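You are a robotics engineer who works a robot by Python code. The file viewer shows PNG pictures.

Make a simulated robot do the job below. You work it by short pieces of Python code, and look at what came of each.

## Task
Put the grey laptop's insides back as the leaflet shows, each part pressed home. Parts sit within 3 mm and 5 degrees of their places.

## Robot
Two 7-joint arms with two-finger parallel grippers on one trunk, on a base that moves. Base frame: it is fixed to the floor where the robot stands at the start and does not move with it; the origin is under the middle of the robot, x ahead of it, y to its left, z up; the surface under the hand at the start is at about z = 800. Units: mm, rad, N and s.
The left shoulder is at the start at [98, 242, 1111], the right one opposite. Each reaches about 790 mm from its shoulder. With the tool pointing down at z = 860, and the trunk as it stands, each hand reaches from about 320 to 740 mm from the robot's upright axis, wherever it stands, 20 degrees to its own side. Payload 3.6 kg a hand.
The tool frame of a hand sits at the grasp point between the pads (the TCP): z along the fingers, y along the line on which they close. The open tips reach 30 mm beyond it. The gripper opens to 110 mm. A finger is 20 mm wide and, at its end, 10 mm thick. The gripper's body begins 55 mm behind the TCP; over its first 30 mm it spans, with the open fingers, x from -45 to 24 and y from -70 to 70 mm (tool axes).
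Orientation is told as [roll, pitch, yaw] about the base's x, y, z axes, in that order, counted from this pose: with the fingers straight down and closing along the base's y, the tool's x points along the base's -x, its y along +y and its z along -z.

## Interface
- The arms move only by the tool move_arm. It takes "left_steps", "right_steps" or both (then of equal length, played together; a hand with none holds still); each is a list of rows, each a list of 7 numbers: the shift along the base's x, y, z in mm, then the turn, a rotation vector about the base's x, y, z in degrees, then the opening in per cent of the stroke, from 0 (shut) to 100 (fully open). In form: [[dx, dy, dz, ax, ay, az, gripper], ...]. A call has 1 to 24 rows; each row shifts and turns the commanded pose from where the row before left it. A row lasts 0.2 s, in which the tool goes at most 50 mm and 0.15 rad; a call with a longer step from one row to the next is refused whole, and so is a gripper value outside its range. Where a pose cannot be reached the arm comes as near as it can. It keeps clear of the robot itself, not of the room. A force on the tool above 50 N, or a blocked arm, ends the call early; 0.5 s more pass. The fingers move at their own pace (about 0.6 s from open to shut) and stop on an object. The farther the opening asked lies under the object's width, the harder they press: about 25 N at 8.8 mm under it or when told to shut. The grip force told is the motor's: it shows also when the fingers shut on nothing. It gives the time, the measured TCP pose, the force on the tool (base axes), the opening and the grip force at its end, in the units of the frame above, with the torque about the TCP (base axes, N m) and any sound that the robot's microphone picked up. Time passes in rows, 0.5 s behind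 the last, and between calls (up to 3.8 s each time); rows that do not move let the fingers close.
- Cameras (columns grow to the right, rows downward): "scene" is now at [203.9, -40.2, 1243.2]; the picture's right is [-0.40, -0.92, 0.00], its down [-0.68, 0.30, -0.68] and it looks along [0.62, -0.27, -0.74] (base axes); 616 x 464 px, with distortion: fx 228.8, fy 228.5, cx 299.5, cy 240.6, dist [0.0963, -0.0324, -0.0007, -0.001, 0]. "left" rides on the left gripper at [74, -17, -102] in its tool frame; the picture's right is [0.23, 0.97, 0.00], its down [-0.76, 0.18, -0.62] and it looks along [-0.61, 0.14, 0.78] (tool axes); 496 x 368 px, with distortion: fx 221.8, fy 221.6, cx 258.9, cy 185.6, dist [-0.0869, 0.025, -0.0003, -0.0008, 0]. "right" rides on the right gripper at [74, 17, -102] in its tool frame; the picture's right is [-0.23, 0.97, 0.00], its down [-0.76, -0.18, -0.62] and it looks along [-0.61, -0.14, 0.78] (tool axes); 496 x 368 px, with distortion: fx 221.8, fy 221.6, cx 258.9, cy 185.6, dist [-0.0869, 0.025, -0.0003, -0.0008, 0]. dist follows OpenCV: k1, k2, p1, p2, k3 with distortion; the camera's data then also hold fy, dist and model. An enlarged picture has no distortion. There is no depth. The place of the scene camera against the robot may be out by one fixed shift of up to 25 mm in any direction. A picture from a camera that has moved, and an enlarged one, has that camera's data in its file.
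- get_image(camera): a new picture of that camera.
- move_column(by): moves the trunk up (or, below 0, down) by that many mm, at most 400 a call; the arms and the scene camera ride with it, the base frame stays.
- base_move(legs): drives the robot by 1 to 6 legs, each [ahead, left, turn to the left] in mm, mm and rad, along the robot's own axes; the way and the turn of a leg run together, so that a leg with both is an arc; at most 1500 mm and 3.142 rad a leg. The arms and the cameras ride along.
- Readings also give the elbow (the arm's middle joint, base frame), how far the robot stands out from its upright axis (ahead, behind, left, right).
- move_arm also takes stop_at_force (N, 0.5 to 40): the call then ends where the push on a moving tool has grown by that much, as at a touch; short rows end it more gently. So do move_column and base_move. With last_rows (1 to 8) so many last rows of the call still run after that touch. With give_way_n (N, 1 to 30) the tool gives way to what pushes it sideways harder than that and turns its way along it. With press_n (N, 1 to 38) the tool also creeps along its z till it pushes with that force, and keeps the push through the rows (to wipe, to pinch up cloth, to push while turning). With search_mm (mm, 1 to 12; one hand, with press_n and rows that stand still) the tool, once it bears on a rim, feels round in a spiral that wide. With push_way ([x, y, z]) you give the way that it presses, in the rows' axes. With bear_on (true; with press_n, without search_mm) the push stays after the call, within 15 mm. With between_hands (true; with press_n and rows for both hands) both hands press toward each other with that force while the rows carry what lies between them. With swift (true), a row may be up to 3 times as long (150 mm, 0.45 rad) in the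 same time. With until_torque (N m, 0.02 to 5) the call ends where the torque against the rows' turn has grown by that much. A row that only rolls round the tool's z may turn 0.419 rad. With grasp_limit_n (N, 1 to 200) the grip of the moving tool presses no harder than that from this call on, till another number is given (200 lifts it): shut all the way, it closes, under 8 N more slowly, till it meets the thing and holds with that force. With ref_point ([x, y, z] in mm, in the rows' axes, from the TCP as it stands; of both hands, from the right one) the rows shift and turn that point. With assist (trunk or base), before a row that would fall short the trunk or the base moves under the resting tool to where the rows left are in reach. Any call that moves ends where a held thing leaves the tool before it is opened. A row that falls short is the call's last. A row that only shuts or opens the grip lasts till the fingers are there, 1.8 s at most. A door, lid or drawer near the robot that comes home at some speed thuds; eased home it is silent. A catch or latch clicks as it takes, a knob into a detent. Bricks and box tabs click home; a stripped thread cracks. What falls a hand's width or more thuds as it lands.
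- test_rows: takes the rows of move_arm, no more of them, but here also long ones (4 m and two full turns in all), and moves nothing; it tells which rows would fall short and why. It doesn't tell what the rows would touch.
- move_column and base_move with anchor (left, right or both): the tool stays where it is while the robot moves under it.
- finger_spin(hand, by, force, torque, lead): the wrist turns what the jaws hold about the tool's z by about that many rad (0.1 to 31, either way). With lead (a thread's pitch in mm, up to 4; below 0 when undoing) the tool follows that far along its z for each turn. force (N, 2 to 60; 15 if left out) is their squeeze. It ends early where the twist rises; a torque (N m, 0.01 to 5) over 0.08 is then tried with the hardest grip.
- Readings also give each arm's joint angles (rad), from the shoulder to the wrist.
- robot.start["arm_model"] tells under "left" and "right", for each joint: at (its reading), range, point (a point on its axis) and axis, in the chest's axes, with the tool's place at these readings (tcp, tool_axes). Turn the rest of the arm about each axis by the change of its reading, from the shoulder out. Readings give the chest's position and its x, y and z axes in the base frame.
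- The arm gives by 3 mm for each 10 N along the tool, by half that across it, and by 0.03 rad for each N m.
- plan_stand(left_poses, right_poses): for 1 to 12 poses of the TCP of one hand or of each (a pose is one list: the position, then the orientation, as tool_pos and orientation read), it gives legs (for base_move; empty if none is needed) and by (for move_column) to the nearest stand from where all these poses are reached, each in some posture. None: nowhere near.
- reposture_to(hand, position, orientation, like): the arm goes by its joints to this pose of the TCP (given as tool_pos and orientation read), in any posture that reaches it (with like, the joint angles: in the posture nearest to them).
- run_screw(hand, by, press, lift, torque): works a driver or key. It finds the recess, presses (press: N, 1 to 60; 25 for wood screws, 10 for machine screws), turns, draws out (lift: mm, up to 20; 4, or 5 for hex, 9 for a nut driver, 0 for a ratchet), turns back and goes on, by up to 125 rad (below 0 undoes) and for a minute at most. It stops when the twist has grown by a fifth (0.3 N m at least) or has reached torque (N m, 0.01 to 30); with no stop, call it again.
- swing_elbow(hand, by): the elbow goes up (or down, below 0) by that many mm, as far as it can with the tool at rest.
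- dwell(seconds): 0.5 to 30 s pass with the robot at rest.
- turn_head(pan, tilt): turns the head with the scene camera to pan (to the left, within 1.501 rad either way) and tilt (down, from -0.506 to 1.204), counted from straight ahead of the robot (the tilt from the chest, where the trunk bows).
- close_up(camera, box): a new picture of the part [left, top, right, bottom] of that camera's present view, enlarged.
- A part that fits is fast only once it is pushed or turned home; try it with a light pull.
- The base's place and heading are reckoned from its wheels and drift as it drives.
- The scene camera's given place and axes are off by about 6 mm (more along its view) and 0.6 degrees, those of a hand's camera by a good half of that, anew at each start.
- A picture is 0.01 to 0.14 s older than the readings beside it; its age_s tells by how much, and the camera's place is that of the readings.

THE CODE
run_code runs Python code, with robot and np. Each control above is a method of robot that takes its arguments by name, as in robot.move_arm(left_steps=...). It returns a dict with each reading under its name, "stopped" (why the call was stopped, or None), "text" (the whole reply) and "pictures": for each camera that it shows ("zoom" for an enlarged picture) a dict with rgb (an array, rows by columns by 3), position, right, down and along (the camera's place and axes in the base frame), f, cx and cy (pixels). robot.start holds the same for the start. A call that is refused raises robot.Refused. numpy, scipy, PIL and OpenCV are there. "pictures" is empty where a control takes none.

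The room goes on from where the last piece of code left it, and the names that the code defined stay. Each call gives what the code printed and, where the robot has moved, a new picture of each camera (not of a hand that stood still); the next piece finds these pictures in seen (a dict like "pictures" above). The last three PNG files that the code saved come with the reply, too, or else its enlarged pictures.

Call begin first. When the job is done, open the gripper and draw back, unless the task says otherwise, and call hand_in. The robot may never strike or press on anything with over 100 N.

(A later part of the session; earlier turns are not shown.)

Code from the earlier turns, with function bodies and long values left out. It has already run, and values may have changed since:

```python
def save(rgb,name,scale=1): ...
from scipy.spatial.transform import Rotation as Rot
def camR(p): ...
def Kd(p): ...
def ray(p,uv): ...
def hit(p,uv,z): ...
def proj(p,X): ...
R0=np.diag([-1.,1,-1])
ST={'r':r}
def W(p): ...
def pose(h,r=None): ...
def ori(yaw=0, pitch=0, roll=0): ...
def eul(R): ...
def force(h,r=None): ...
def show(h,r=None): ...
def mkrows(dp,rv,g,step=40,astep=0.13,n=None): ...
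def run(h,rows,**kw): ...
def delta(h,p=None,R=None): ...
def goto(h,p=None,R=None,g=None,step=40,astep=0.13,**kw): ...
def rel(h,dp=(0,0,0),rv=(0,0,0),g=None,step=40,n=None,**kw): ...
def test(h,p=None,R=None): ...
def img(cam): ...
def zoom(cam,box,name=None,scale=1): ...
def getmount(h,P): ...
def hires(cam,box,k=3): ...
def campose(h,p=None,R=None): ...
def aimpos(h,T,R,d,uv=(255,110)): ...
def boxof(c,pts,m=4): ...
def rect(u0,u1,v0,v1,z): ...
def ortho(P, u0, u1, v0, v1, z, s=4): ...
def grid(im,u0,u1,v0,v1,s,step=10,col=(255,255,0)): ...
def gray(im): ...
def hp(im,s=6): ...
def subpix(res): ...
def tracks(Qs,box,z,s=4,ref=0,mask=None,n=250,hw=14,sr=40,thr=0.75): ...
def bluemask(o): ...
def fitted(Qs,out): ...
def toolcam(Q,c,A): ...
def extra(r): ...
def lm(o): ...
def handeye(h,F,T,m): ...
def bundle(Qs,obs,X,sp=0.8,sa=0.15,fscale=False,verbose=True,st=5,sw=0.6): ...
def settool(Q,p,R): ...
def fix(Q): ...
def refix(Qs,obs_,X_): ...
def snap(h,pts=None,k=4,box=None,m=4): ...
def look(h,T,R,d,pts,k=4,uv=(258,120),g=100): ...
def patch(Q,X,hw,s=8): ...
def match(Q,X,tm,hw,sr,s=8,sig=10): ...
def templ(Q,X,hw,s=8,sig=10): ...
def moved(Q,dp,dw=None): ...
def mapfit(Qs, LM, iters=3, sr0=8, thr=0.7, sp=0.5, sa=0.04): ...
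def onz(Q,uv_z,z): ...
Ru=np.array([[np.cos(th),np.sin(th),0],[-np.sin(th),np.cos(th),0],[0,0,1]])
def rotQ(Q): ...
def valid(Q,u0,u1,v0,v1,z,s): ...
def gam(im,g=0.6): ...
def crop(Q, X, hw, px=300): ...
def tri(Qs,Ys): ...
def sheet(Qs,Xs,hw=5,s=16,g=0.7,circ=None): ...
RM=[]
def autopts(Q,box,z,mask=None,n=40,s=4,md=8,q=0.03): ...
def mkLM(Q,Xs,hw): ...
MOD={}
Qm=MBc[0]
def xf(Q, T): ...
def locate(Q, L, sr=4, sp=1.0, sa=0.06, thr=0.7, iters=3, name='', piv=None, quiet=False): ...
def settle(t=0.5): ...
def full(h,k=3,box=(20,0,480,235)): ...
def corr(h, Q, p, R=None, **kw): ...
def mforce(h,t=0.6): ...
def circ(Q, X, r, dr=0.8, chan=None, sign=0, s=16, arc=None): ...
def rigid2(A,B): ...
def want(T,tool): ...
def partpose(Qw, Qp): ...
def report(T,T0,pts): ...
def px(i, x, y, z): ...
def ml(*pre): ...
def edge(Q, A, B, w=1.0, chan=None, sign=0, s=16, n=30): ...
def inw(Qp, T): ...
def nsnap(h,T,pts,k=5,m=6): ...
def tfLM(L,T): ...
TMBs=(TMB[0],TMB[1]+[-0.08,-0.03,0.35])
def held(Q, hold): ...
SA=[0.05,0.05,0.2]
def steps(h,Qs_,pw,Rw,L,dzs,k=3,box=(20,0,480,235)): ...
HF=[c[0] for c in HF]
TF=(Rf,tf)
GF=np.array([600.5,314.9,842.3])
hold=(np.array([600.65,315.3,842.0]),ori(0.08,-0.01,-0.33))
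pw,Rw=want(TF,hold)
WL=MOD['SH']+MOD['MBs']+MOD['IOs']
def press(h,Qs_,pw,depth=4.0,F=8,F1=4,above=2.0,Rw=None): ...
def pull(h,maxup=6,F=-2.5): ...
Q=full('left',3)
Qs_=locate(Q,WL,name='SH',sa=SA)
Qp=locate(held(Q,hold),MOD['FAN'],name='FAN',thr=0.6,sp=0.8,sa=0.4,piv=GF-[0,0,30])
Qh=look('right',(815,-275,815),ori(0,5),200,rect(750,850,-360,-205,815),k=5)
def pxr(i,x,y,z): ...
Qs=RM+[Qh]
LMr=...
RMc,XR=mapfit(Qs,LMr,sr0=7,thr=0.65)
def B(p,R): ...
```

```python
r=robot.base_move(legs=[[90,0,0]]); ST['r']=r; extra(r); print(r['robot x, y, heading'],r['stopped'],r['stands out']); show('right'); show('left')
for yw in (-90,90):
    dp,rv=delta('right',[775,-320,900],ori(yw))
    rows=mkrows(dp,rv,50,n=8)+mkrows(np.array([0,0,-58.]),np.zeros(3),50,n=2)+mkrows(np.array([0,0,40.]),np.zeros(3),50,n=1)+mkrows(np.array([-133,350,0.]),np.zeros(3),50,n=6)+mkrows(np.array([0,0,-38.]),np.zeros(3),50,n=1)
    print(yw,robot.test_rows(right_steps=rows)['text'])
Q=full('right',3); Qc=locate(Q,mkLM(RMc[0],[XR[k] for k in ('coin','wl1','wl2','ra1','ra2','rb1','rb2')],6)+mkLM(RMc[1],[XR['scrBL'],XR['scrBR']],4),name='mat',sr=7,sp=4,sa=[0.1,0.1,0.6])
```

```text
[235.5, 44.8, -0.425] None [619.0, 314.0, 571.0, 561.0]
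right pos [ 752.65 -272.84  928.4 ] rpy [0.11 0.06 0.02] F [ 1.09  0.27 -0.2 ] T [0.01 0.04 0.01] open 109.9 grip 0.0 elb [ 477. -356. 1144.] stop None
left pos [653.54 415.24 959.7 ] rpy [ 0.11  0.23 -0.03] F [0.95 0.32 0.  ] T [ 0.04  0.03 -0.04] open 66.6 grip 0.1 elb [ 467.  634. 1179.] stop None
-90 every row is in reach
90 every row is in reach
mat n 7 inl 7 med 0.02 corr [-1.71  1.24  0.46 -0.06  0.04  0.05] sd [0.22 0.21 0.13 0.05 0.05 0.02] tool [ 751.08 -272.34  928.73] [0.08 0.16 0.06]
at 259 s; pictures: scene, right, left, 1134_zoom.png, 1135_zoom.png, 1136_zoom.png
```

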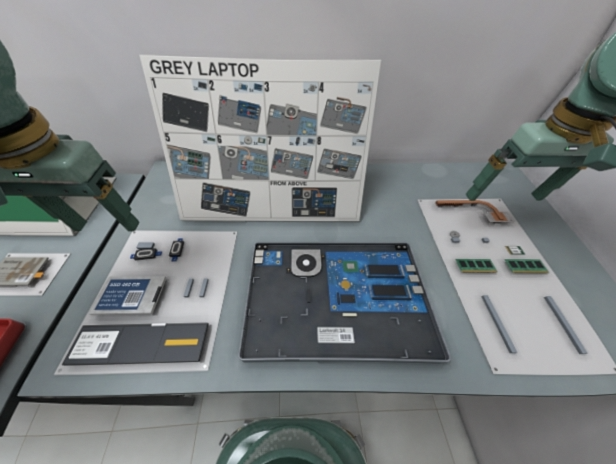

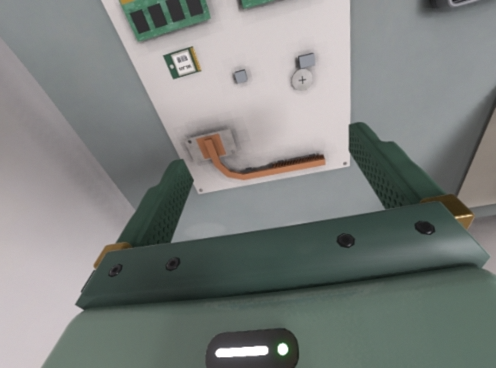

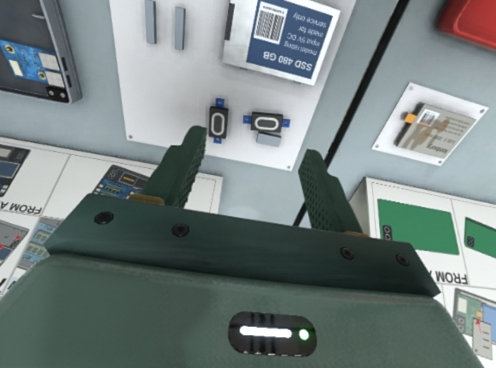

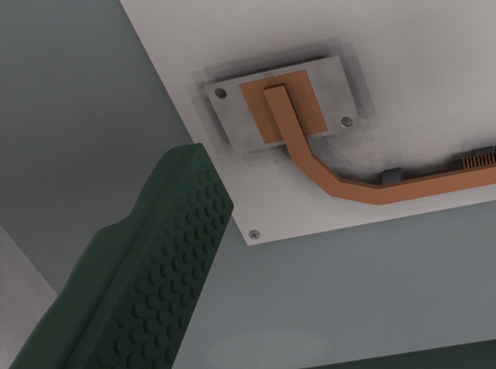

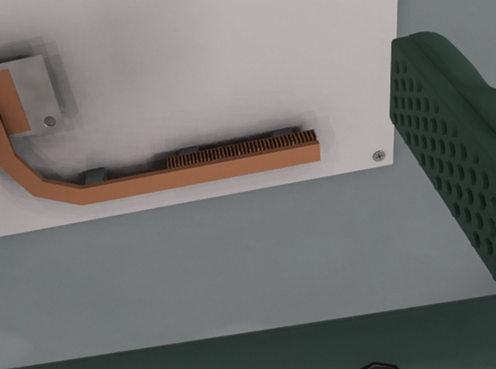

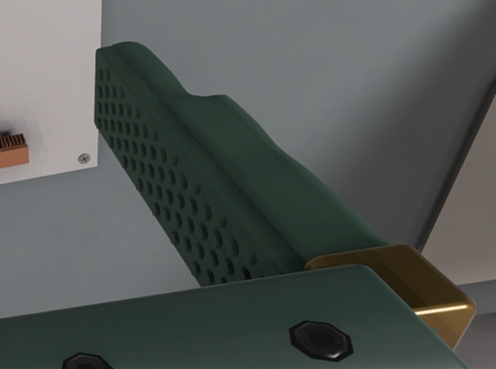

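```python
HPB=rect(700,850,-380,-185,812)
HV=[]
for T,yw,pt,d in [((790,-300,814),0,12,200),((790,-310,814),0,-35,200),((790,-310,814),-75,-25,210)]:
    R=ori(yw,pt); p=aimpos('right',T,R,d,(258,115)); print(p,end=' '); t=test('right',p,R)
    if 'every row' not in t['text']: continue
    HV.append(look('right',T,R,d,HPB,k=5)); show('right')
MR={k:mkLM(RMc[LMr[k][1]],[XR[k]],LMr[k][2]) for k in XR}
def mr(*pre): return sum([v for k,v in MR.items() if k.startswith(pre)],[])
HVc=[locate(Q,mr('scr','coin','wl','ra1','ra2','rb1','rb2','hp2','hc1','hc2','hpt','hpb'),sr=5,sp=3,sa=[0.05,0.05,0.2],name='mat') for Q in HV]
save(grid(ortho(HVc[0],750,840,-368,-208,814.3,7),750,840,-368,-208,7,10),'a.png')
for Q,n in zip(HVc[1:],'bc'): save(crop(Q,[790,-300,812],90,1300)[350:950],n+'.png')
```

```text
[ 813.57 -301.69  895.83] every row is in reach
right pos [ 808.38 -300.33  895.8 ] rpy [-0.29 11.86 -0.09] F [-0.22  0.01 -0.2 ] T [-0.   -0.02 -0.02] open 109.9 grip 0.0 elb [ 560. -265. 1113.] stop None
[ 746.22 -311.69  887.05] every row is in reach
right pos [ 744.61 -312.01  884.3 ] rpy [  0.4  -34.89  -0.26] F [-0.13  1.04  1.4 ] T [-0.01 -0.   -0.01] open 109.9 grip 0.0 elb [ 369. -405. 1102.] stop None
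[ 779.46 -274.01  900.57] every row is in reach
right pos [ 779.85 -270.24  898.6 ] rpy [ -0.4  -24.98 -74.63] F [0.18 0.08 0.4 ] T [-0.   -0.02 -0.01] open 109.9 grip 0.2 elb [ 510. -329. 1129.] stop None
mat n 8 inl 8 med 0.13 corr [-1.98  1.23  0.32  0.   -0.01  0.11] sd [0.16 0.17 0.09 0.05 0.04 0.02] tool [ 806.59 -299.31  895.68] [-0.13 11.92 -0.03]
mat n 8 inl 8 med 0.03 corr [-2.91  1.35  0.08 -0.04  0.02  0.05] sd [0.06 0.1  0.12 0.03 0.03 0.02] tool [ 742.04 -310.82  884.08] [  0.4  -34.87  -0.2 ]
mat n 8 inl 8 med 0.09 corr [-2.85  0.11 -0.13  0.    0.05  0.14] sd [0.17 0.11 0.15 0.04 0.04 0.03] tool [ 777.01 -269.53  897.68] [ -0.39 -24.92 -74.45]
at 265 s; pictures: scene, right, a.png, b.png, c.png
```

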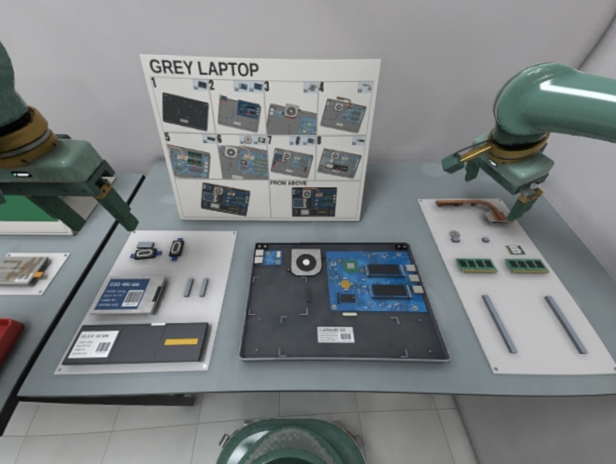

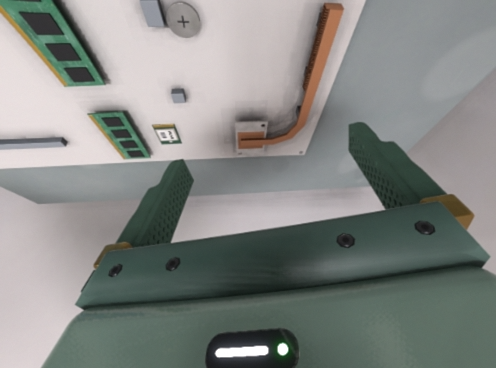

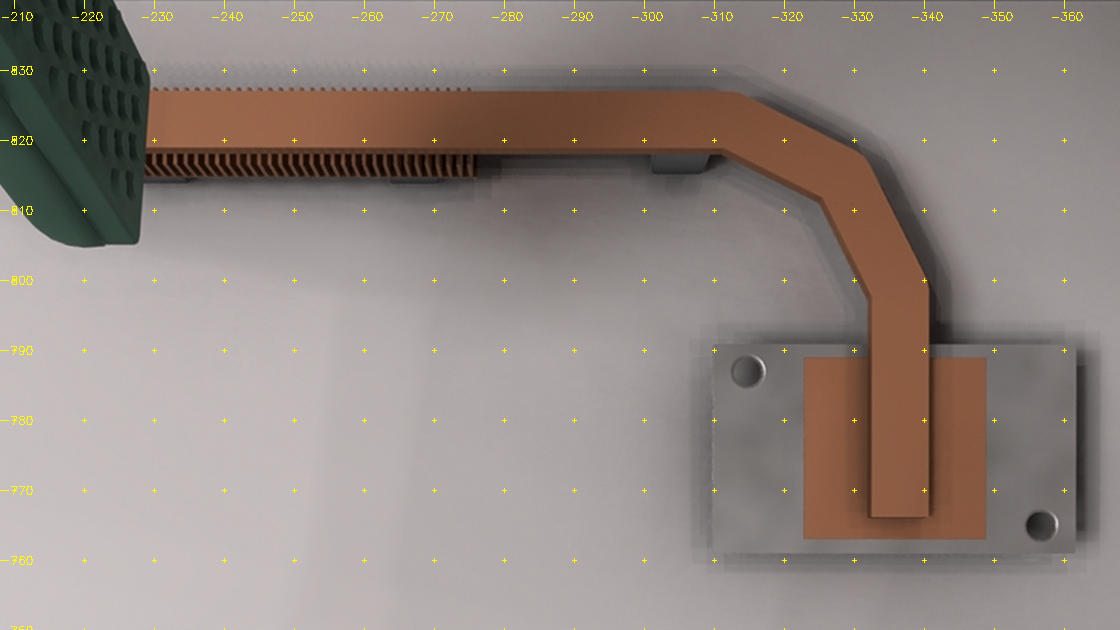

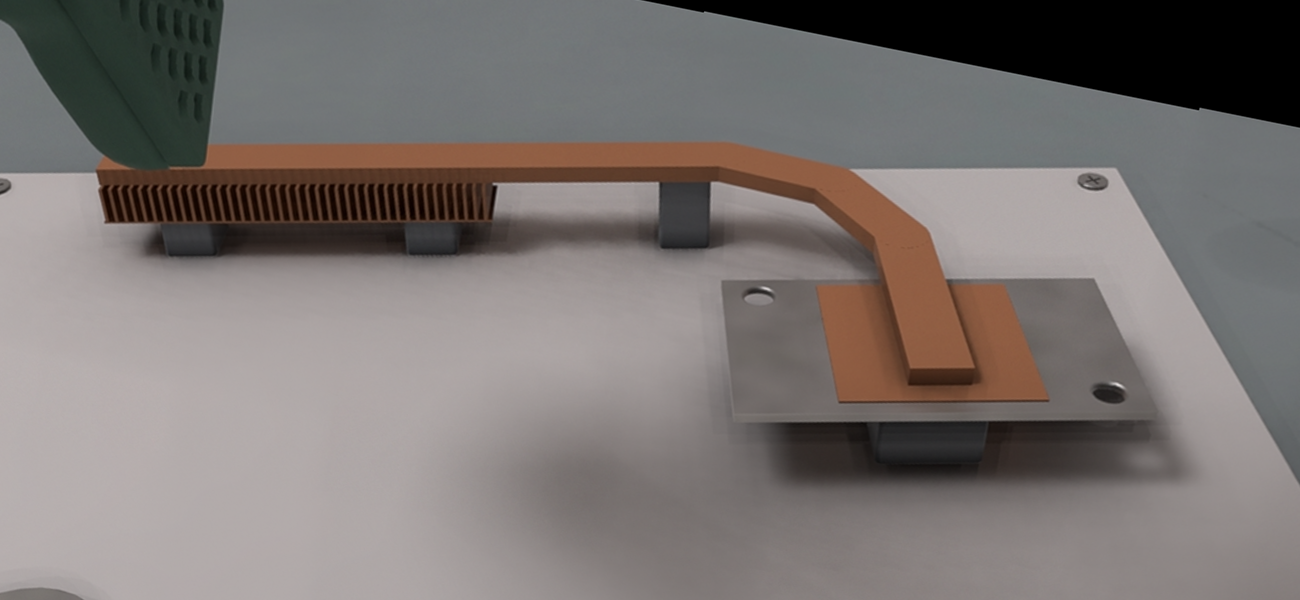

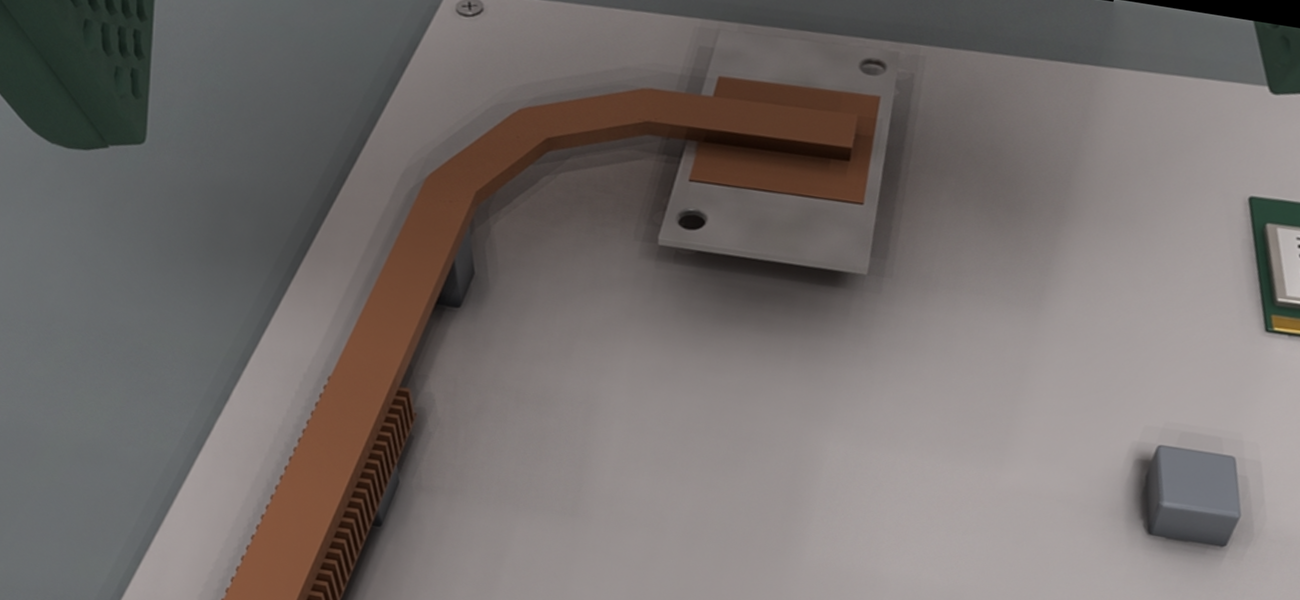

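```python
Qs=[HVc[0],HVc[1],HVc[2],RMc[6],RMc[2],RMc[4]]
Q0=HVc[0]
LMh={'h1':[[787,-314.7,814.4],0,3.5],'h2':[[765,-356.8,814.4],0,3.5],'c1':[[763.1,-322.8,814.6],0,2],'c2':[[763.1,-348.8,814.6],0,2],'c3':[[789,-322.8,814.6],0,2],'c4':[[789,-348.8,814.6],0,2],'p1':[[790.9,-309.9,814.4],0,2],'e1':[onz(Q0,(766.3,-332.6,814.3),817.6),0,2],'e2':[onz(Q0,(766.3,-340.6,814.3),817.6),0,2],'b1':[onz(Q0,(827,-313,814.3),817.6),0,4],'b2':[onz(Q0,(818.3,-331.3,814.3),817.6),0,4],'b3':[onz(Q0,(811.7,-325.2,814.3),817.6),0,4],'t':[XR['hpt'],3,3],
 'coin':[XR['coin'],4,7],'wl1':[XR['wl1'],4,5],'scrBR':[XR['scrBR'],4,4],'scrBL':[XR['scrBL'],4,4]}
HQ,XH=mapfit(Qs,LMh,sr0=2,thr=0.65,sp=0.2,sa=0.03)
zp=814.4
HH=[circ(HQ[0],[*XH[k][:2],zp],2.3,dr=0.4,sign=0) for k in('h1','h2')]; print(HH); HH=[c[0] for c in HH]
SO=[circ(Qm,X_,3.4,dr=0.6,chan=[1,0,-1],sign=-1) for X_ in([580.7,-223.3,812.1],[558.5,-265.2,812.1])]; print(SO); SO=[c[0] for c in SO]
THm=rigid2(HH,SO)   # heat pipe -> mainboard's own frame
print(edge(HQ[0],[790.9,-311,zp],[790.9,-330,zp]),edge(HQ[0],[761,-311,zp],[761,-355,zp]),edge(HQ[3],[826,-220,817.6],[826,-305,817.6]))
```

```text
t [0. 0. 0.] w [ 0. -0.  0.] f% 0.0 med res 0.3472750456456793 3 pv rms [0.01 0.02 0.03 0.   0.01 0.01]
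t [0. 0. 0.] w [ 0. -0.  0.] f% 0.0 med res 0.34181873276309754 5 pv rms [0.02 0.02 0.03 0.   0.01 0.01]
t [0. 0. 0.] w [ 0. -0.  0.] f% 0.0 med res 0.3307590822285652 6 pv rms [0.02 0.02 0.03 0.   0.01 0.01]
h1 [ 786.93 -314.67  814.77] 2 0.2
h2 [ 765.05 -356.81  814.41] 6 0.5
c1 [ 763.14 -322.88  814.63] 6 0.4
c2 [ 763.09 -348.69  814.66] 6 0.8
c3 [ 789.03 -322.78  814.91] 2 0.3
c4 [ 789.04 -348.65  814.77] 3 0.5
p1 [ 790.88 -309.97  814.59] 4 0.9
e1 [ 765.75 -331.56  817.73] 5 0.7
e2 [ 766.08 -339.68  817.63] 4 0.7
b1 [ 825.77 -312.53  817.6 ] 1 0.0
b2 [ 817.22 -330.51  817.6 ] 1 0.0
b3 [ 810.73 -324.51  817.61] 2 0.1
t [ 825.87 -216.47  817.88] 3 0.2
coin [ 732.38 -230.19  805.45] 5 0.2
wl1 [ 695.6  -334.1   804.62] 5 0.2
scrBR [ 839.62 -376.71  802.39] 6 0.5
scrBL [ 840.13 -189.73  802.54] 3 0.2
[[-0.01  0.01  0.02  0.01  0.   -0.03]
 [-0.02  0.03 -0.02  0.    0.01  0.  ]
 [-0.05  0.02  0.   -0.03  0.    0.06]] [15 10  8 10 11 10]
[(array([ 786.91, -314.61,  814.4 ]), np.float64(2.303159671415383), np.float64(0.020687729070579586)), (array([ 764.88, -356.61,  814.4 ]), np.float64(2.1299939192149138), np.float64(0.03734966168552911))]
[(array([ 580.44, -223.35,  812.1 ]), np.float64(3.384668624548661), np.float64(0.02533171028698189)), (array([ 558.41, -265.15,  812.1 ]), np.float64(3.3926633547306952), np.float64(0.01777794515987008))]
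angle -0.10447857269826073 res [ 0.04  0.08 -0.04 -0.08]
(array([ 790.91, -311.  ,  814.4 ]), array([ 790.85, -330.  ,  814.4 ]), 0.01) (array([ 761. , -311. ,  814.4]), array([ 761. , -355. ,  814.4]), 0.02) (array([ 825.94, -220.  ,  817.6 ]), array([ 825.85, -305.  ,  817.6 ]), 0.01)
at 265 s; pictures: none, as the robot has not moved
```

```python
def comp(A,B_): return A[0]@B_[0], A[0]@B_[1]+A[1]
THm=(THm[0],np.r_[THm[1][:2],-1.4]); THP=comp(TMBs,THm)
MOD['HP']=sum([mkLM(HQ[LMh[k][1]],[XH[k]],LMh[k][2]) for k in LMh if k not in('coin','wl1','scrBR','scrBL')],[])+mkLM(HQ[0],[[761,-309.9,814.5],[761,-361.5,814.5],[790.9,-361.5,814.5]],2.5)+mkLM(HQ[2],[[786.9,-314.62,814.5]],3.5)
GH=np.array([775.95,-317.5,842.5]); RH=ori(-90)
goto('right',[GH[0]+2.5,GH[1]-1,895],RH,g=35); goto('right',[GH[0]+2.5,GH[1]-1,858],RH,step=10); settle(); show('right')
Q=full('right',4); Qc=locate(Q,MOD['HP']+mr('scr','coin','wl','ra1','ra2','rb1','rb2'),name='mat',sr=5,sp=3,sa=SA,thr=0.65)
corr('right',Qc,GH+[0,0,6.5],RH,step=3,stop_at_force=3); settle()
Q=full('right',4); Qc=locate(Q,MOD['HP']+mr('scr','coin','wl','ra1','ra2','rb1','rb2'),name='mat',sr=5,sp=3,sa=SA,thr=0.65)
Qp=locate(Qc,MOD['HP'],name='HP',thr=0.65)
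save(Q['rgb'],'a.png',0.75)
```

```text
right pos [ 777.51 -319.02  858.8 ] rpy [ -0.11  -0.11 -90.33] F [ 0.6   0.38 -0.1 ] T [-0.04 -0.01 -0.02] open 39.0 grip 0.1 elb [ 495. -344. 1105.] stop None
mat n 16 inl 14 med 0.08 corr [-2.1   0.81  0.27  0.04  0.01  0.14] sd [0.12 0.13 0.09 0.04 0.04 0.03] tool [ 775.22 -317.64  859.03] [ -0.16  -0.04 -90.19]
corr [  0.73   0.14 -10.03] [ 0.04 -0.16  0.19]
mat n 16 inl 12 med 0.11 corr [-2.05  0.67  0.04  0.01  0.02  0.1 ] sd [0.14 0.13 0.13 0.05 0.04 0.04] tool [ 776.06 -317.36  848.61] [ -0.17  -0.05 -90.22]
HP n 8 inl 8 med 0.05 corr [-0.06 -0.26 -0.39 -0.   -0.01  0.  ] sd [0.16 0.19 0.26 0.06 0.06 0.05] tool [ 776.02 -317.62  848.22] [ -0.16  -0.05 -90.21]
at 271 s; pictures: scene, right, a.png
```

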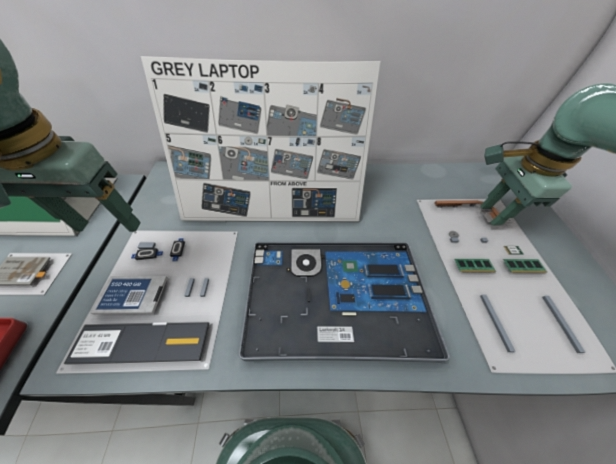

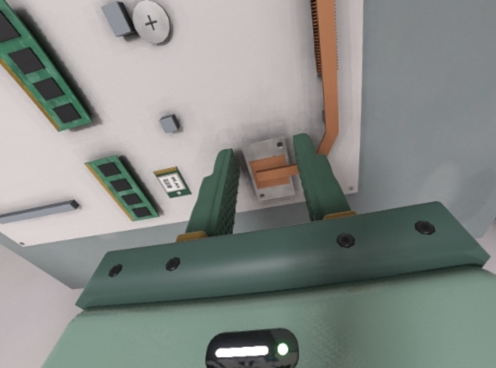

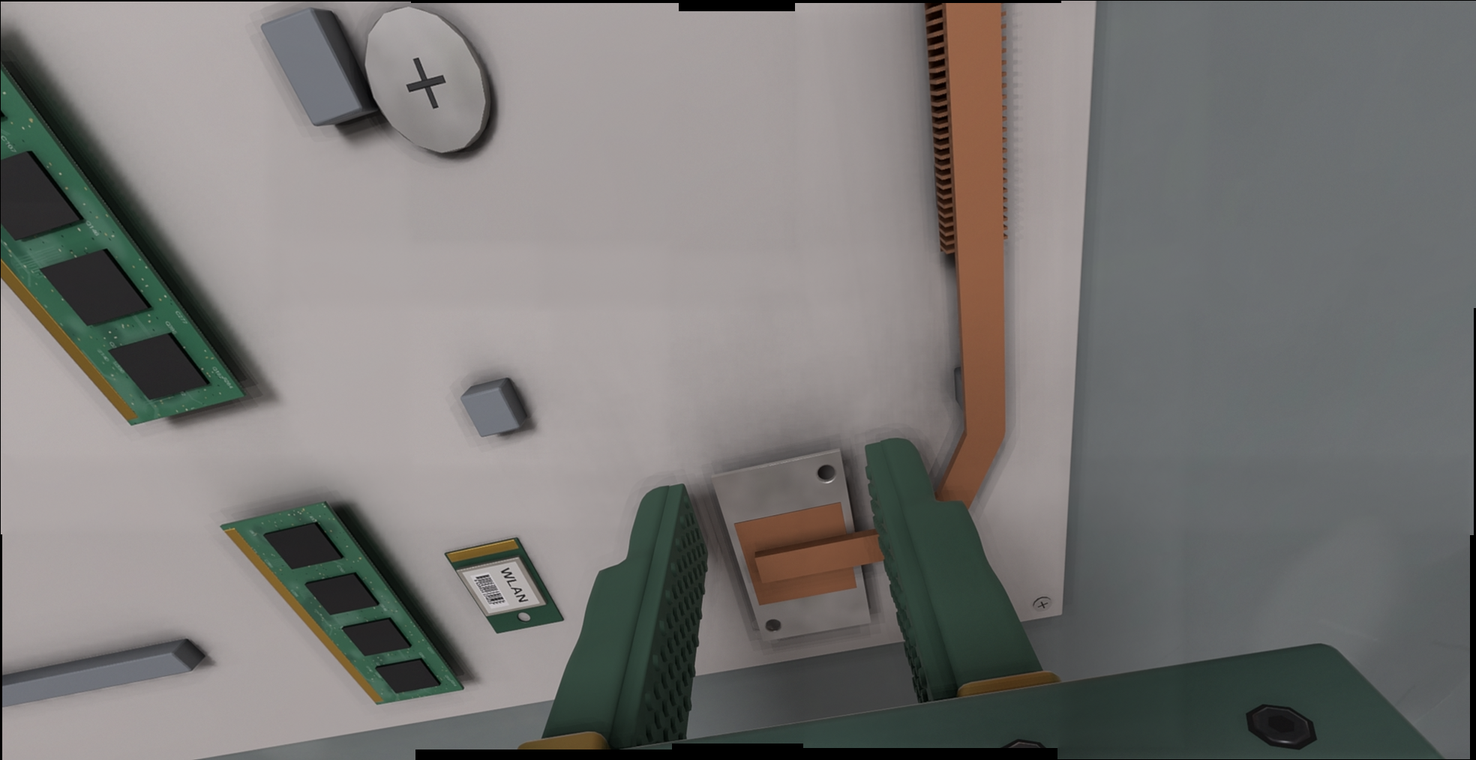

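```python
HL=MOD['HP']+mr('scr','coin','wl','ra1','ra2','rb1','rb2'); ML_=mr('scr','coin','wl','ra1','ra2','rb1','rb2')
rel('right',g=31.5,n=3); settle()
Q=full('right',3); Qc=locate(Q,HL,name='mat',sr=5,sp=3,sa=SA,thr=0.65)
corr('right',Qc,GH+[0,0.3,0.2],RH,step=0.6,stop_at_force=2); settle(); show('right')
Q=full('right',4); Qc=locate(Q,HL,name='mat',sr=5,sp=3,sa=SA,thr=0.65)
assert np.linalg.norm(Qc['tool'][0]-GH)<1.3
r=rel('right',g=0,n=8,grasp_limit_n=18); show('right'); print(mforce('right'))
Q=full('right',4); Qc=locate(Q,ML_,name='mat',sr=5,sp=3,sa=SA,thr=0.65); Qp=locate(Qc,MOD['HP'],name='HP',thr=0.6,sp=0.5,sa=[0.2,0.2,0.5],piv=GH-[0,0,30])
hold=Qp['tool']
r=rel('right',[0,0,4],n=6); print(mforce('right',1.0)); show('right')
Q=full('right',4); Qp=locate(held(Q,hold),MOD['HP'],name='HP',thr=0.6,sp=0.5,sa=1,piv=GH-[0,0,30])
save(Q['rgb'],'a.png',0.75)
Z=zoom('scene',[420,170,520,245],'b.png',1.6)
```

```text
mat n 17 inl 14 med 0.08 corr [-2.5   1.19  0.13  0.02 -0.02  0.11] sd [0.11 0.12 0.09 0.04 0.03 0.03] tool [ 776.36 -317.35  849.19] [  0.32  -0.03 -90.17]
corr [-0.41  0.15 -6.49] [0.03 0.32 0.17]
right pos [ 778.26 -319.23  842.  ] rpy [ -0.23   0.   -89.76] F [ 1.02 -0.31 -0.4 ] T [ 0.02 -0.    0.  ] open 34.6 grip 0.0 elb [ 495. -341. 1098.] stop None
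mat n 16 inl 12 med 0.10 corr [-2.3   0.39  0.51  0.02  0.02  0.05] sd [0.13 0.12 0.11 0.04 0.04 0.04] tool [ 775.78 -317.48  842.05] [ -0.24   0.04 -89.74]
right pos [ 778.75 -319.34  842.2 ] rpy [ -0.23   0.   -89.76] F [-0.42 -0.29  1.9 ] T [-0.01 -0.03  0.03] open 29.8 grip 15.6 elb [ 499. -341. 1099.] stop None
[-0.96 -0.43  1.18]
mat n 8 inl 4 med 0.25 corr [-2.65  0.63  0.46 -0.08 -0.08  0.09] sd [0.13 0.15 0.14 0.05 0.05 0.04] tool [ 776.15 -317.52  842.31] [ -0.17  -0.06 -89.7 ]
HP n 9 inl 8 med 0.05 corr [-0.05 -0.15 -0.16  0.04 -0.04 -0.1 ] sd [0.05 0.17 0.25 0.16 0.16 0.09] tool [ 776.08 -317.7   842.15] [ -0.13  -0.02 -89.79]
[ 0.21  0.17 -0.4 ]
right pos [ 778.2 -318.6  845.8] rpy [ -0.4   -0.06 -89.87] F [-0.11  0.5   0.3 ] T [-0.01 -0.    0.02] open 29.8 grip 15.4 elb [ 497. -341. 1100.] stop None
HP n 9 inl 8 med 0.07 corr [-0.02 -0.06 -0.06  0.06 -0.02  0.01] sd [0.04 0.17 0.28 0.21 0.25 0.09] tool [ 776.05 -317.79  842.09] [ -0.11   0.05 -89.78]
at 280 s; pictures: scene, right, a.png, b.png
```

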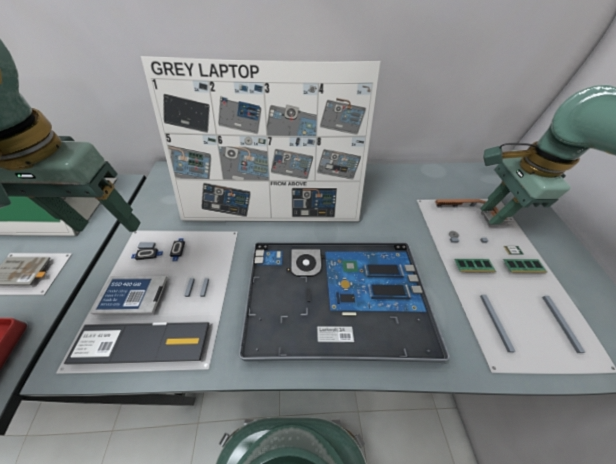

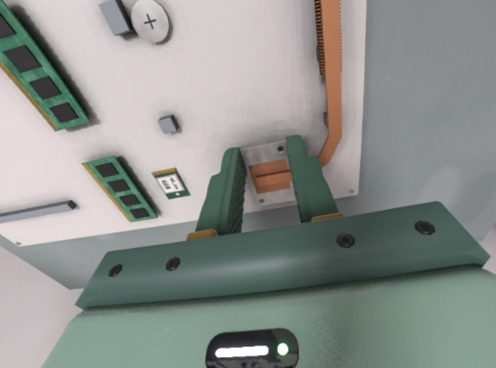

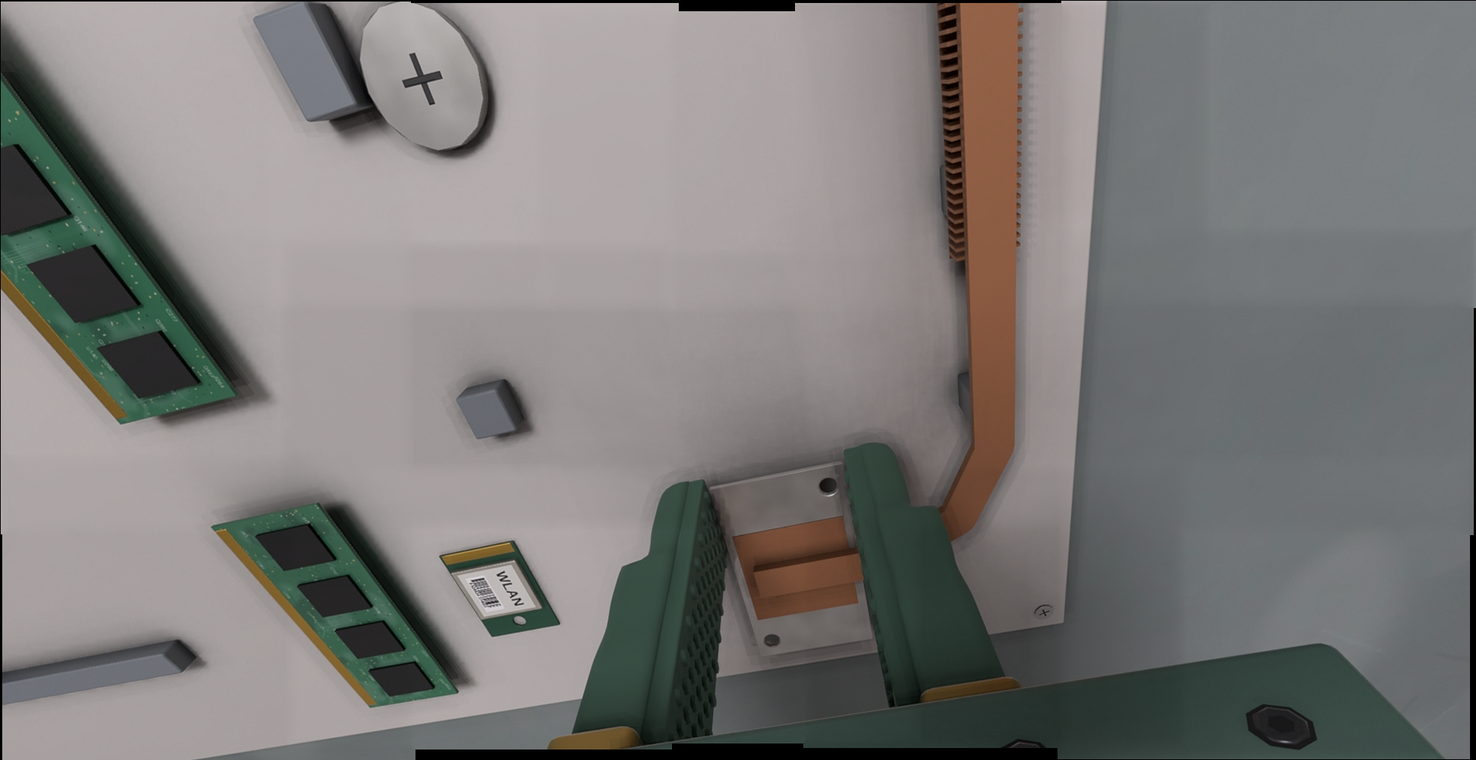

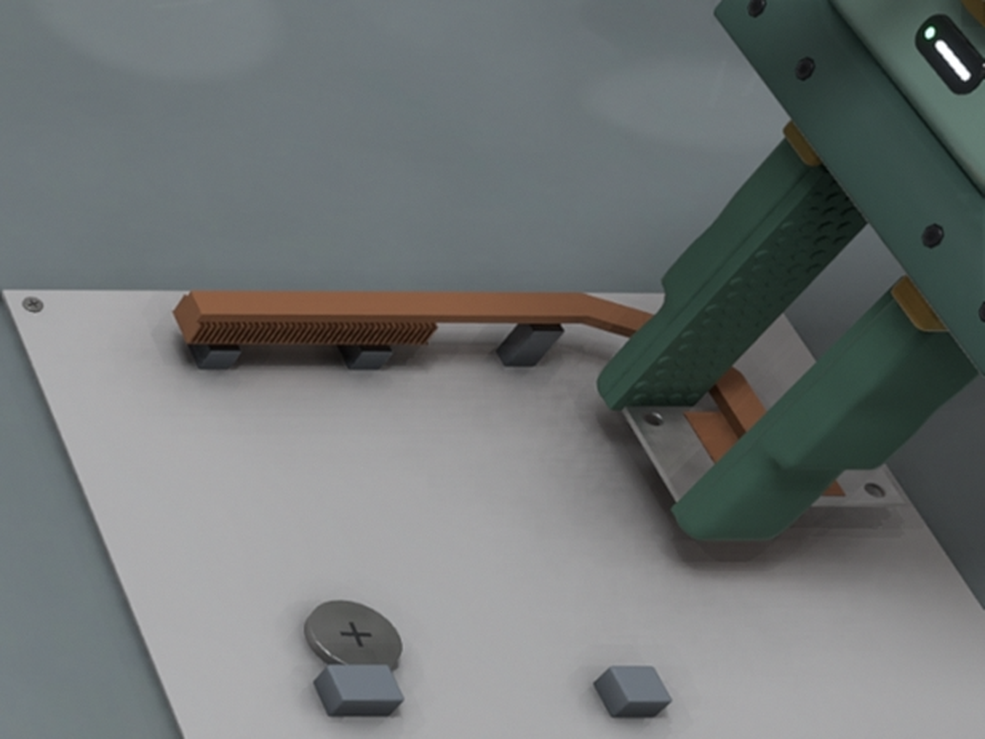

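```python
hold=(np.array([776.06,-317.7,842.15]),ori(-89.78,0.0,-0.13))
pw,Rw=want(THP,hold); print(pw,eul(Rw))
rel('right',[0,0,30],step=8)
goto('right',[pw[0]+2,-250,876],Rw,step=20); goto('right',[pw[0]+2,pw[1]-1,876],Rw,step=20); settle(); show('right')
TFs=(TF[0],TF[1]+[0,0.1,-0.9]); MOD['FANs']=tfLM(MOD['FAN'],TFs)
Q=full('right',4); Qs_=locate(Q,MOD['MBs'],name='MB',sa=SA,sp=3,sr=5); Qs2=locate(Q,MOD['SH'],name='SH',sa=SA,sp=3,sr=5)
Qp=locate(held(Q,hold),MOD['HP'],name='HP',thr=0.6,sp=0.5,sa=1,piv=GH-[0,0,30])
save(Q['rgb'],'a.png',0.75)
```

```text
[642.08  31.94 844.7 ] [ -0.13   0.   -89.81]
right pos [643.92  29.71 876.2 ] rpy [  0.23   0.   -89.93] F [-1.08 -1.03 -0.2 ] T [-0.03  0.01 -0.02] open 29.8 grip 14.9 elb [ 552. -149. 1276.] stop None
MB n 25 inl 21 med 0.09 corr [-2.85  0.16  1.07  0.01 -0.03 -0.11] sd [0.13 0.1  0.11 0.04 0.04 0.02] tool [640.39  30.44 877.24] [  0.28   0.07 -89.97]
SH n 17 inl 17 med 0.02 corr [-2.8   0.16  1.04  0.01  0.02 -0.07] sd [0.17 0.21 0.18 0.04 0.05 0.05] tool [640.42  30.43 877.23] [  0.23   0.06 -89.92]
HP n 9 inl 9 med 0.06 corr [ 0.01 -0.16 -0.09 -0.04  0.21 -0.07] sd [0.04 0.12 0.2  0.24 0.21 0.11] tool [ 776.18 -317.84  842.06] [ -0.34  -0.04 -89.85]
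at 288 s; pictures: scene, right, a.png
```

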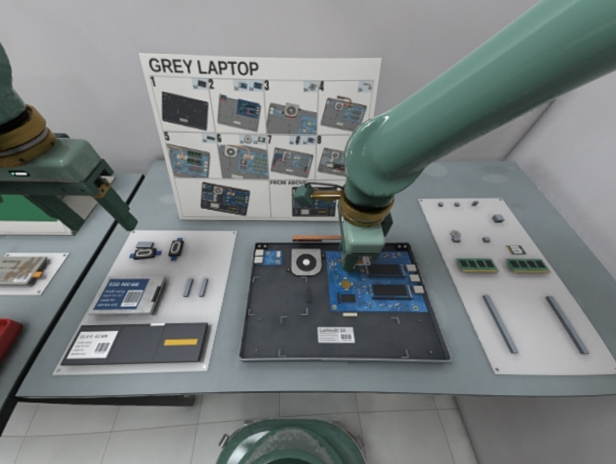

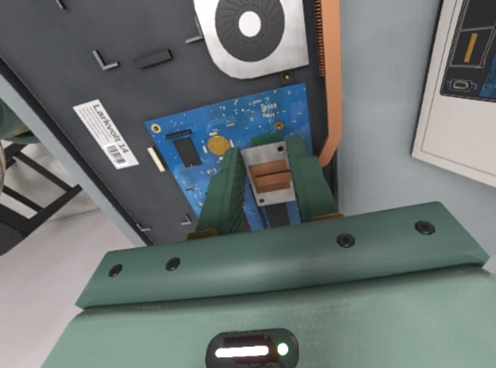

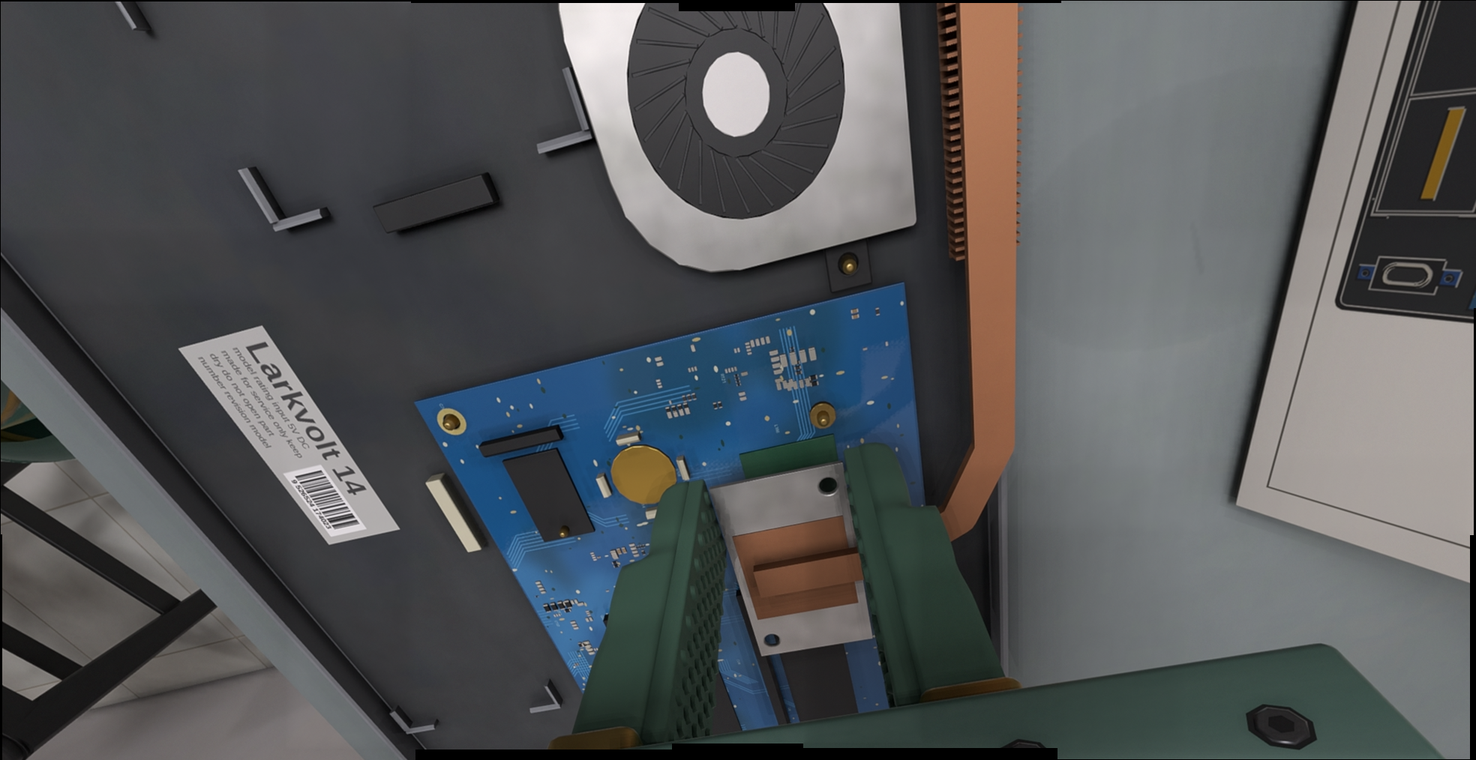

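```python
WL=MOD['SH']+MOD['MBs']+MOD['FANs']
def steps(h,Qs_,pw,Rw,L,dzs,k=3,box=(20,0,480,235)):
    for dz in dzs:
        r=corr(h,Qs_,[pw[0],pw[1],pw[2]+dz],Rw,step=3 if dz>8 else 1.5,stop_at_force=3)
        st=r['stopped']; settle()
        Q=full(h,k,box); Qs_=locate(Q,L,name='SH',sa=SA,sp=3,sr=5); print('   err',Qs_['tool'][0]-pw)
        if st: break
    return Q,Qs_
hold=(np.array([776.1,-317.77,842.1]),ori(-89.82,0.0,-0.22)); pw,Rw=want(THP,hold)
Q,Qs_=steps('right',Qs_,pw,Rw,WL,[16,9,5],k=4)
Qp=locate(held(Q,hold),MOD['HP'],name='HP',thr=0.6,sp=0.5,sa=1,piv=GH-[0,0,30]); report(partpose(Qs_,Qp),THP,HH+[[822,-220,817]])
save(Q['rgb'][0:1000,700:1600],'a.png',1.1)
Z=zoom('scene',[280,220,400,300],'b.png',1.6)
```

```text
corr [  1.74   1.43 -16.59] [-0.07  0.5   0.12]
SH n 42 inl 35 med 0.07 corr [-3.27  0.43  0.74  0.03  0.01 -0.07] sd [0.08 0.09 0.09 0.03 0.03 0.01] tool [643.38  33.   860.59] [ -0.37   0.   -89.9 ]
   err [ 1.26  1.13 15.94]
corr [-1.26 -1.13 -6.94] [-0.   -0.15  0.04]
SH n 37 inl 30 med 0.07 corr [-3.    0.1   0.7   0.02  0.04 -0.01] sd [0.09 0.1  0.11 0.04 0.03 0.01] tool [642.12  31.32 853.51] [ -0.35   0.05 -89.9 ]
   err [-0.01 -0.55  8.86]
corr [ 0.01  0.55 -3.86] [-0.05 -0.13  0.04]
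SH n 36 inl 30 med 0.06 corr [-2.18  0.22  0.91  0.04  0.05 -0.05] sd [0.09 0.09 0.1  0.04 0.03 0.01] tool [641.93  32.01 849.97] [  0.03  -0.03 -89.4 ]
   err [-0.19  0.14  5.32]
HP n 9 inl 9 med 0.07 corr [-0.   -0.12 -0.07 -0.02  0.06  0.  ] sd [0.04 0.12 0.2  0.24 0.22 0.12] tool [ 776.13 -317.88  842.03] [ -0.28  -0.02 -89.82]
  off [[-0.1, 0.33, 5.45], [0.23, 0.16, 5.33], [-0.85, 0.6, 5.63]] rot [-0.   -0.31  0.45]
at 293 s; pictures: scene, right, a.png, b.png
```

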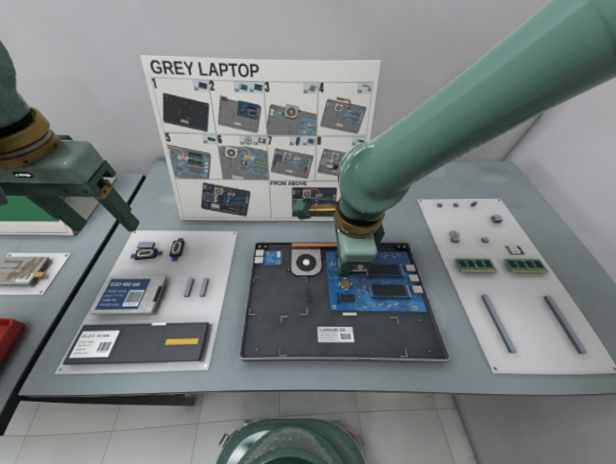

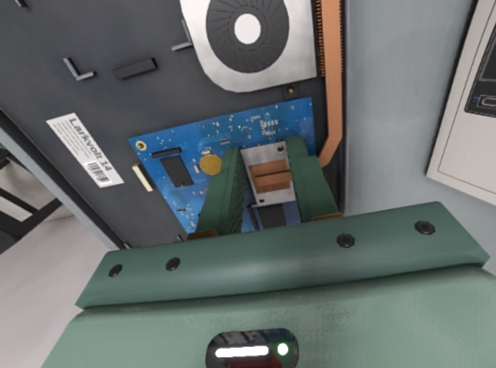

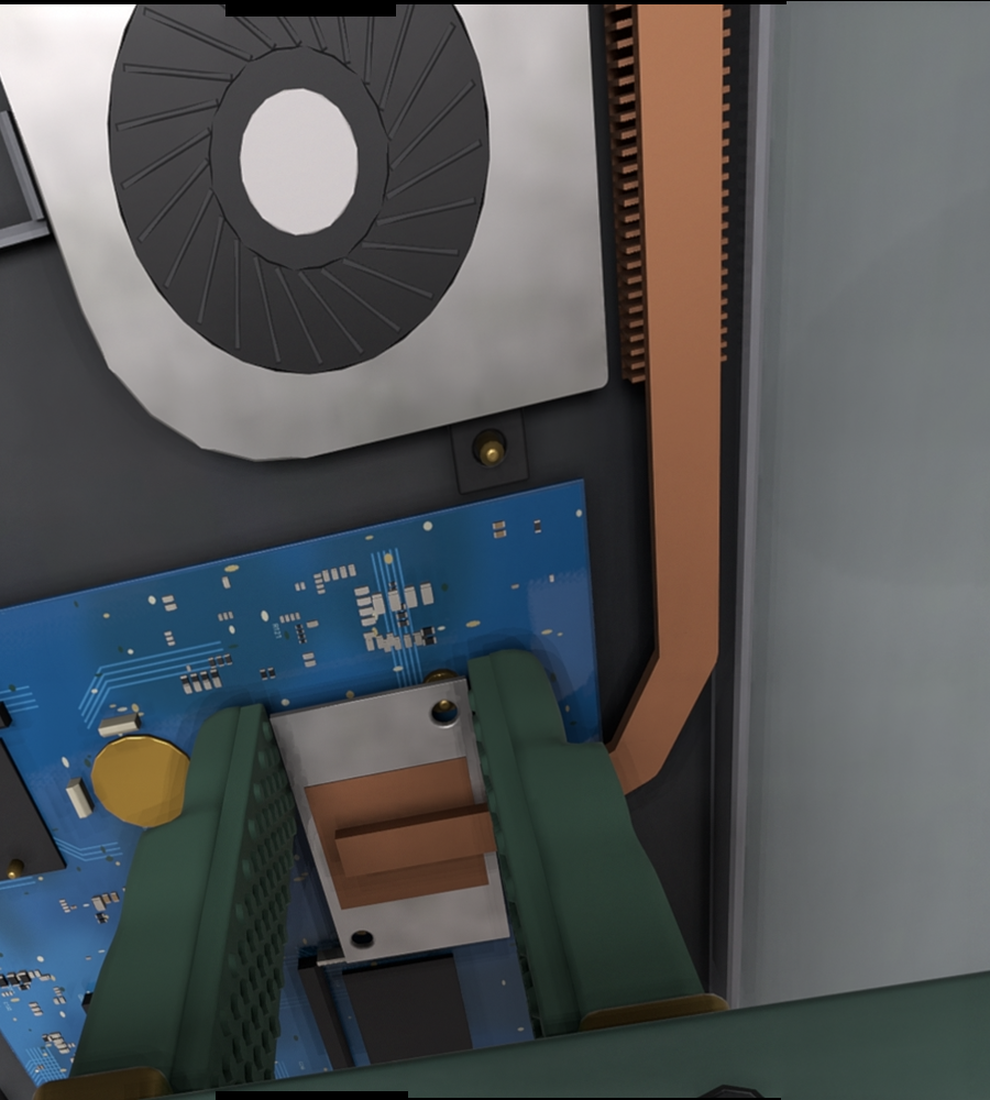

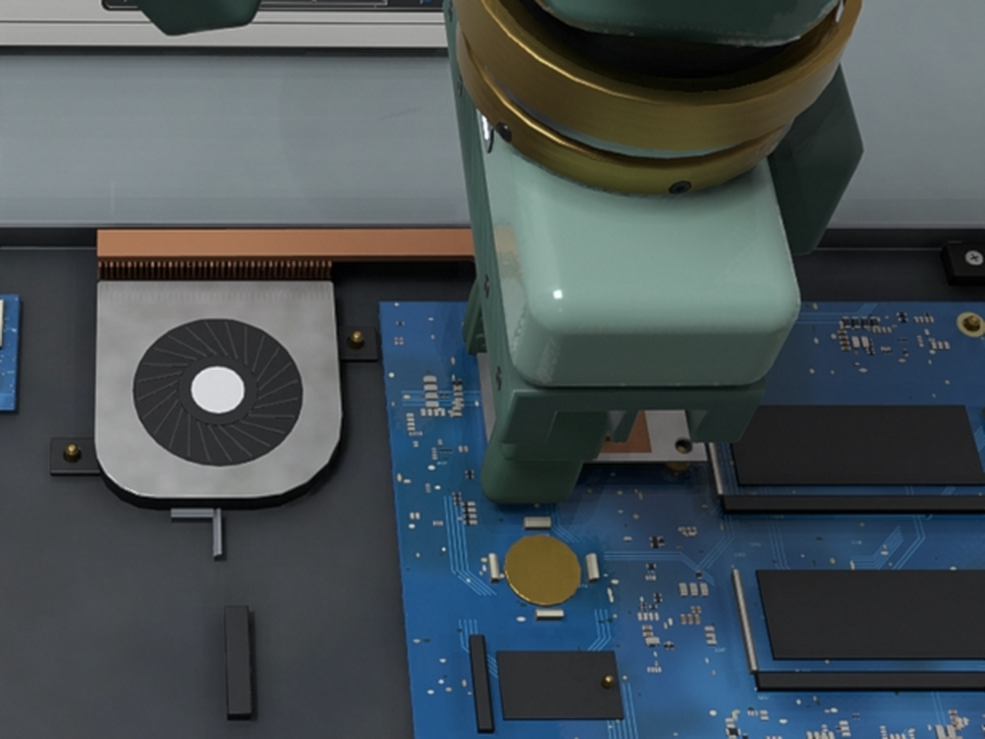

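```python
press('right',Qs_,pw,depth=3.5,above=1.5,Rw=Rot.from_rotvec([0,0,np.radians(-0.2)]).as_matrix()@Qs_['tool'][1])
Q=full('right',4); Qs_=locate(Q,WL,name='SH',sa=SA,sp=3,sr=5); Qp=locate(held(Q,hold),MOD['HP'],name='HP',thr=0.6,sp=0.8,sa=1,piv=GH-[0,0,30]); report(partpose(Qs_,Qp),THP,HH+[[822,-220,817]])
save(Q['rgb'][0:1000,700:1600],'a.png',1.1)
```

```text
corr [ 0.19 -0.14 -3.82] [-0.   0.  -0.2]
  >> heard: snap | stopped in row 14 (right hand): the force on the tool changed by as much as was asked; the commanded pose now lies on the row's line, as far along as the tool got
STOPPED stopped in row 14 (right hand): the force on the tool changed by as much as was asked; the commanded pose now lies on the row's line, as far along as the tool got
snap [-0.62 -0.05 -1.78]
right pos [645.18  31.04 843.8 ] rpy [  0.11   0.   -89.76] F [-0.21 -0.75 -1.6 ] T [ 0.01 -0.03 -0.03] open 29.8 grip 15.1 elb [ 568. -131. 1260.] stop None
SH n 36 inl 29 med 0.06 corr [-3.28  0.45  1.3   0.01  0.05 -0.1 ] sd [0.08 0.09 0.1  0.04 0.03 0.01] tool [642.12  32.31 844.81] [  0.09   0.02 -89.92]
HP n 7 inl 7 med 0.03 corr [ 0.05  0.04 -0.51  0.01 -0.13 -0.23] sd [0.05 0.14 0.24 0.27 0.24 0.13] tool [ 776.08 -317.74  841.59] [ -0.09   0.01 -90.05]
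  off [[0.09, 0.44, 0.71], [0.2, 0.38, 0.63], [-0.18, 0.54, 0.84]] rot [ 0.01 -0.18  0.16]
at 299 s; pictures: scene, right, a.png
```

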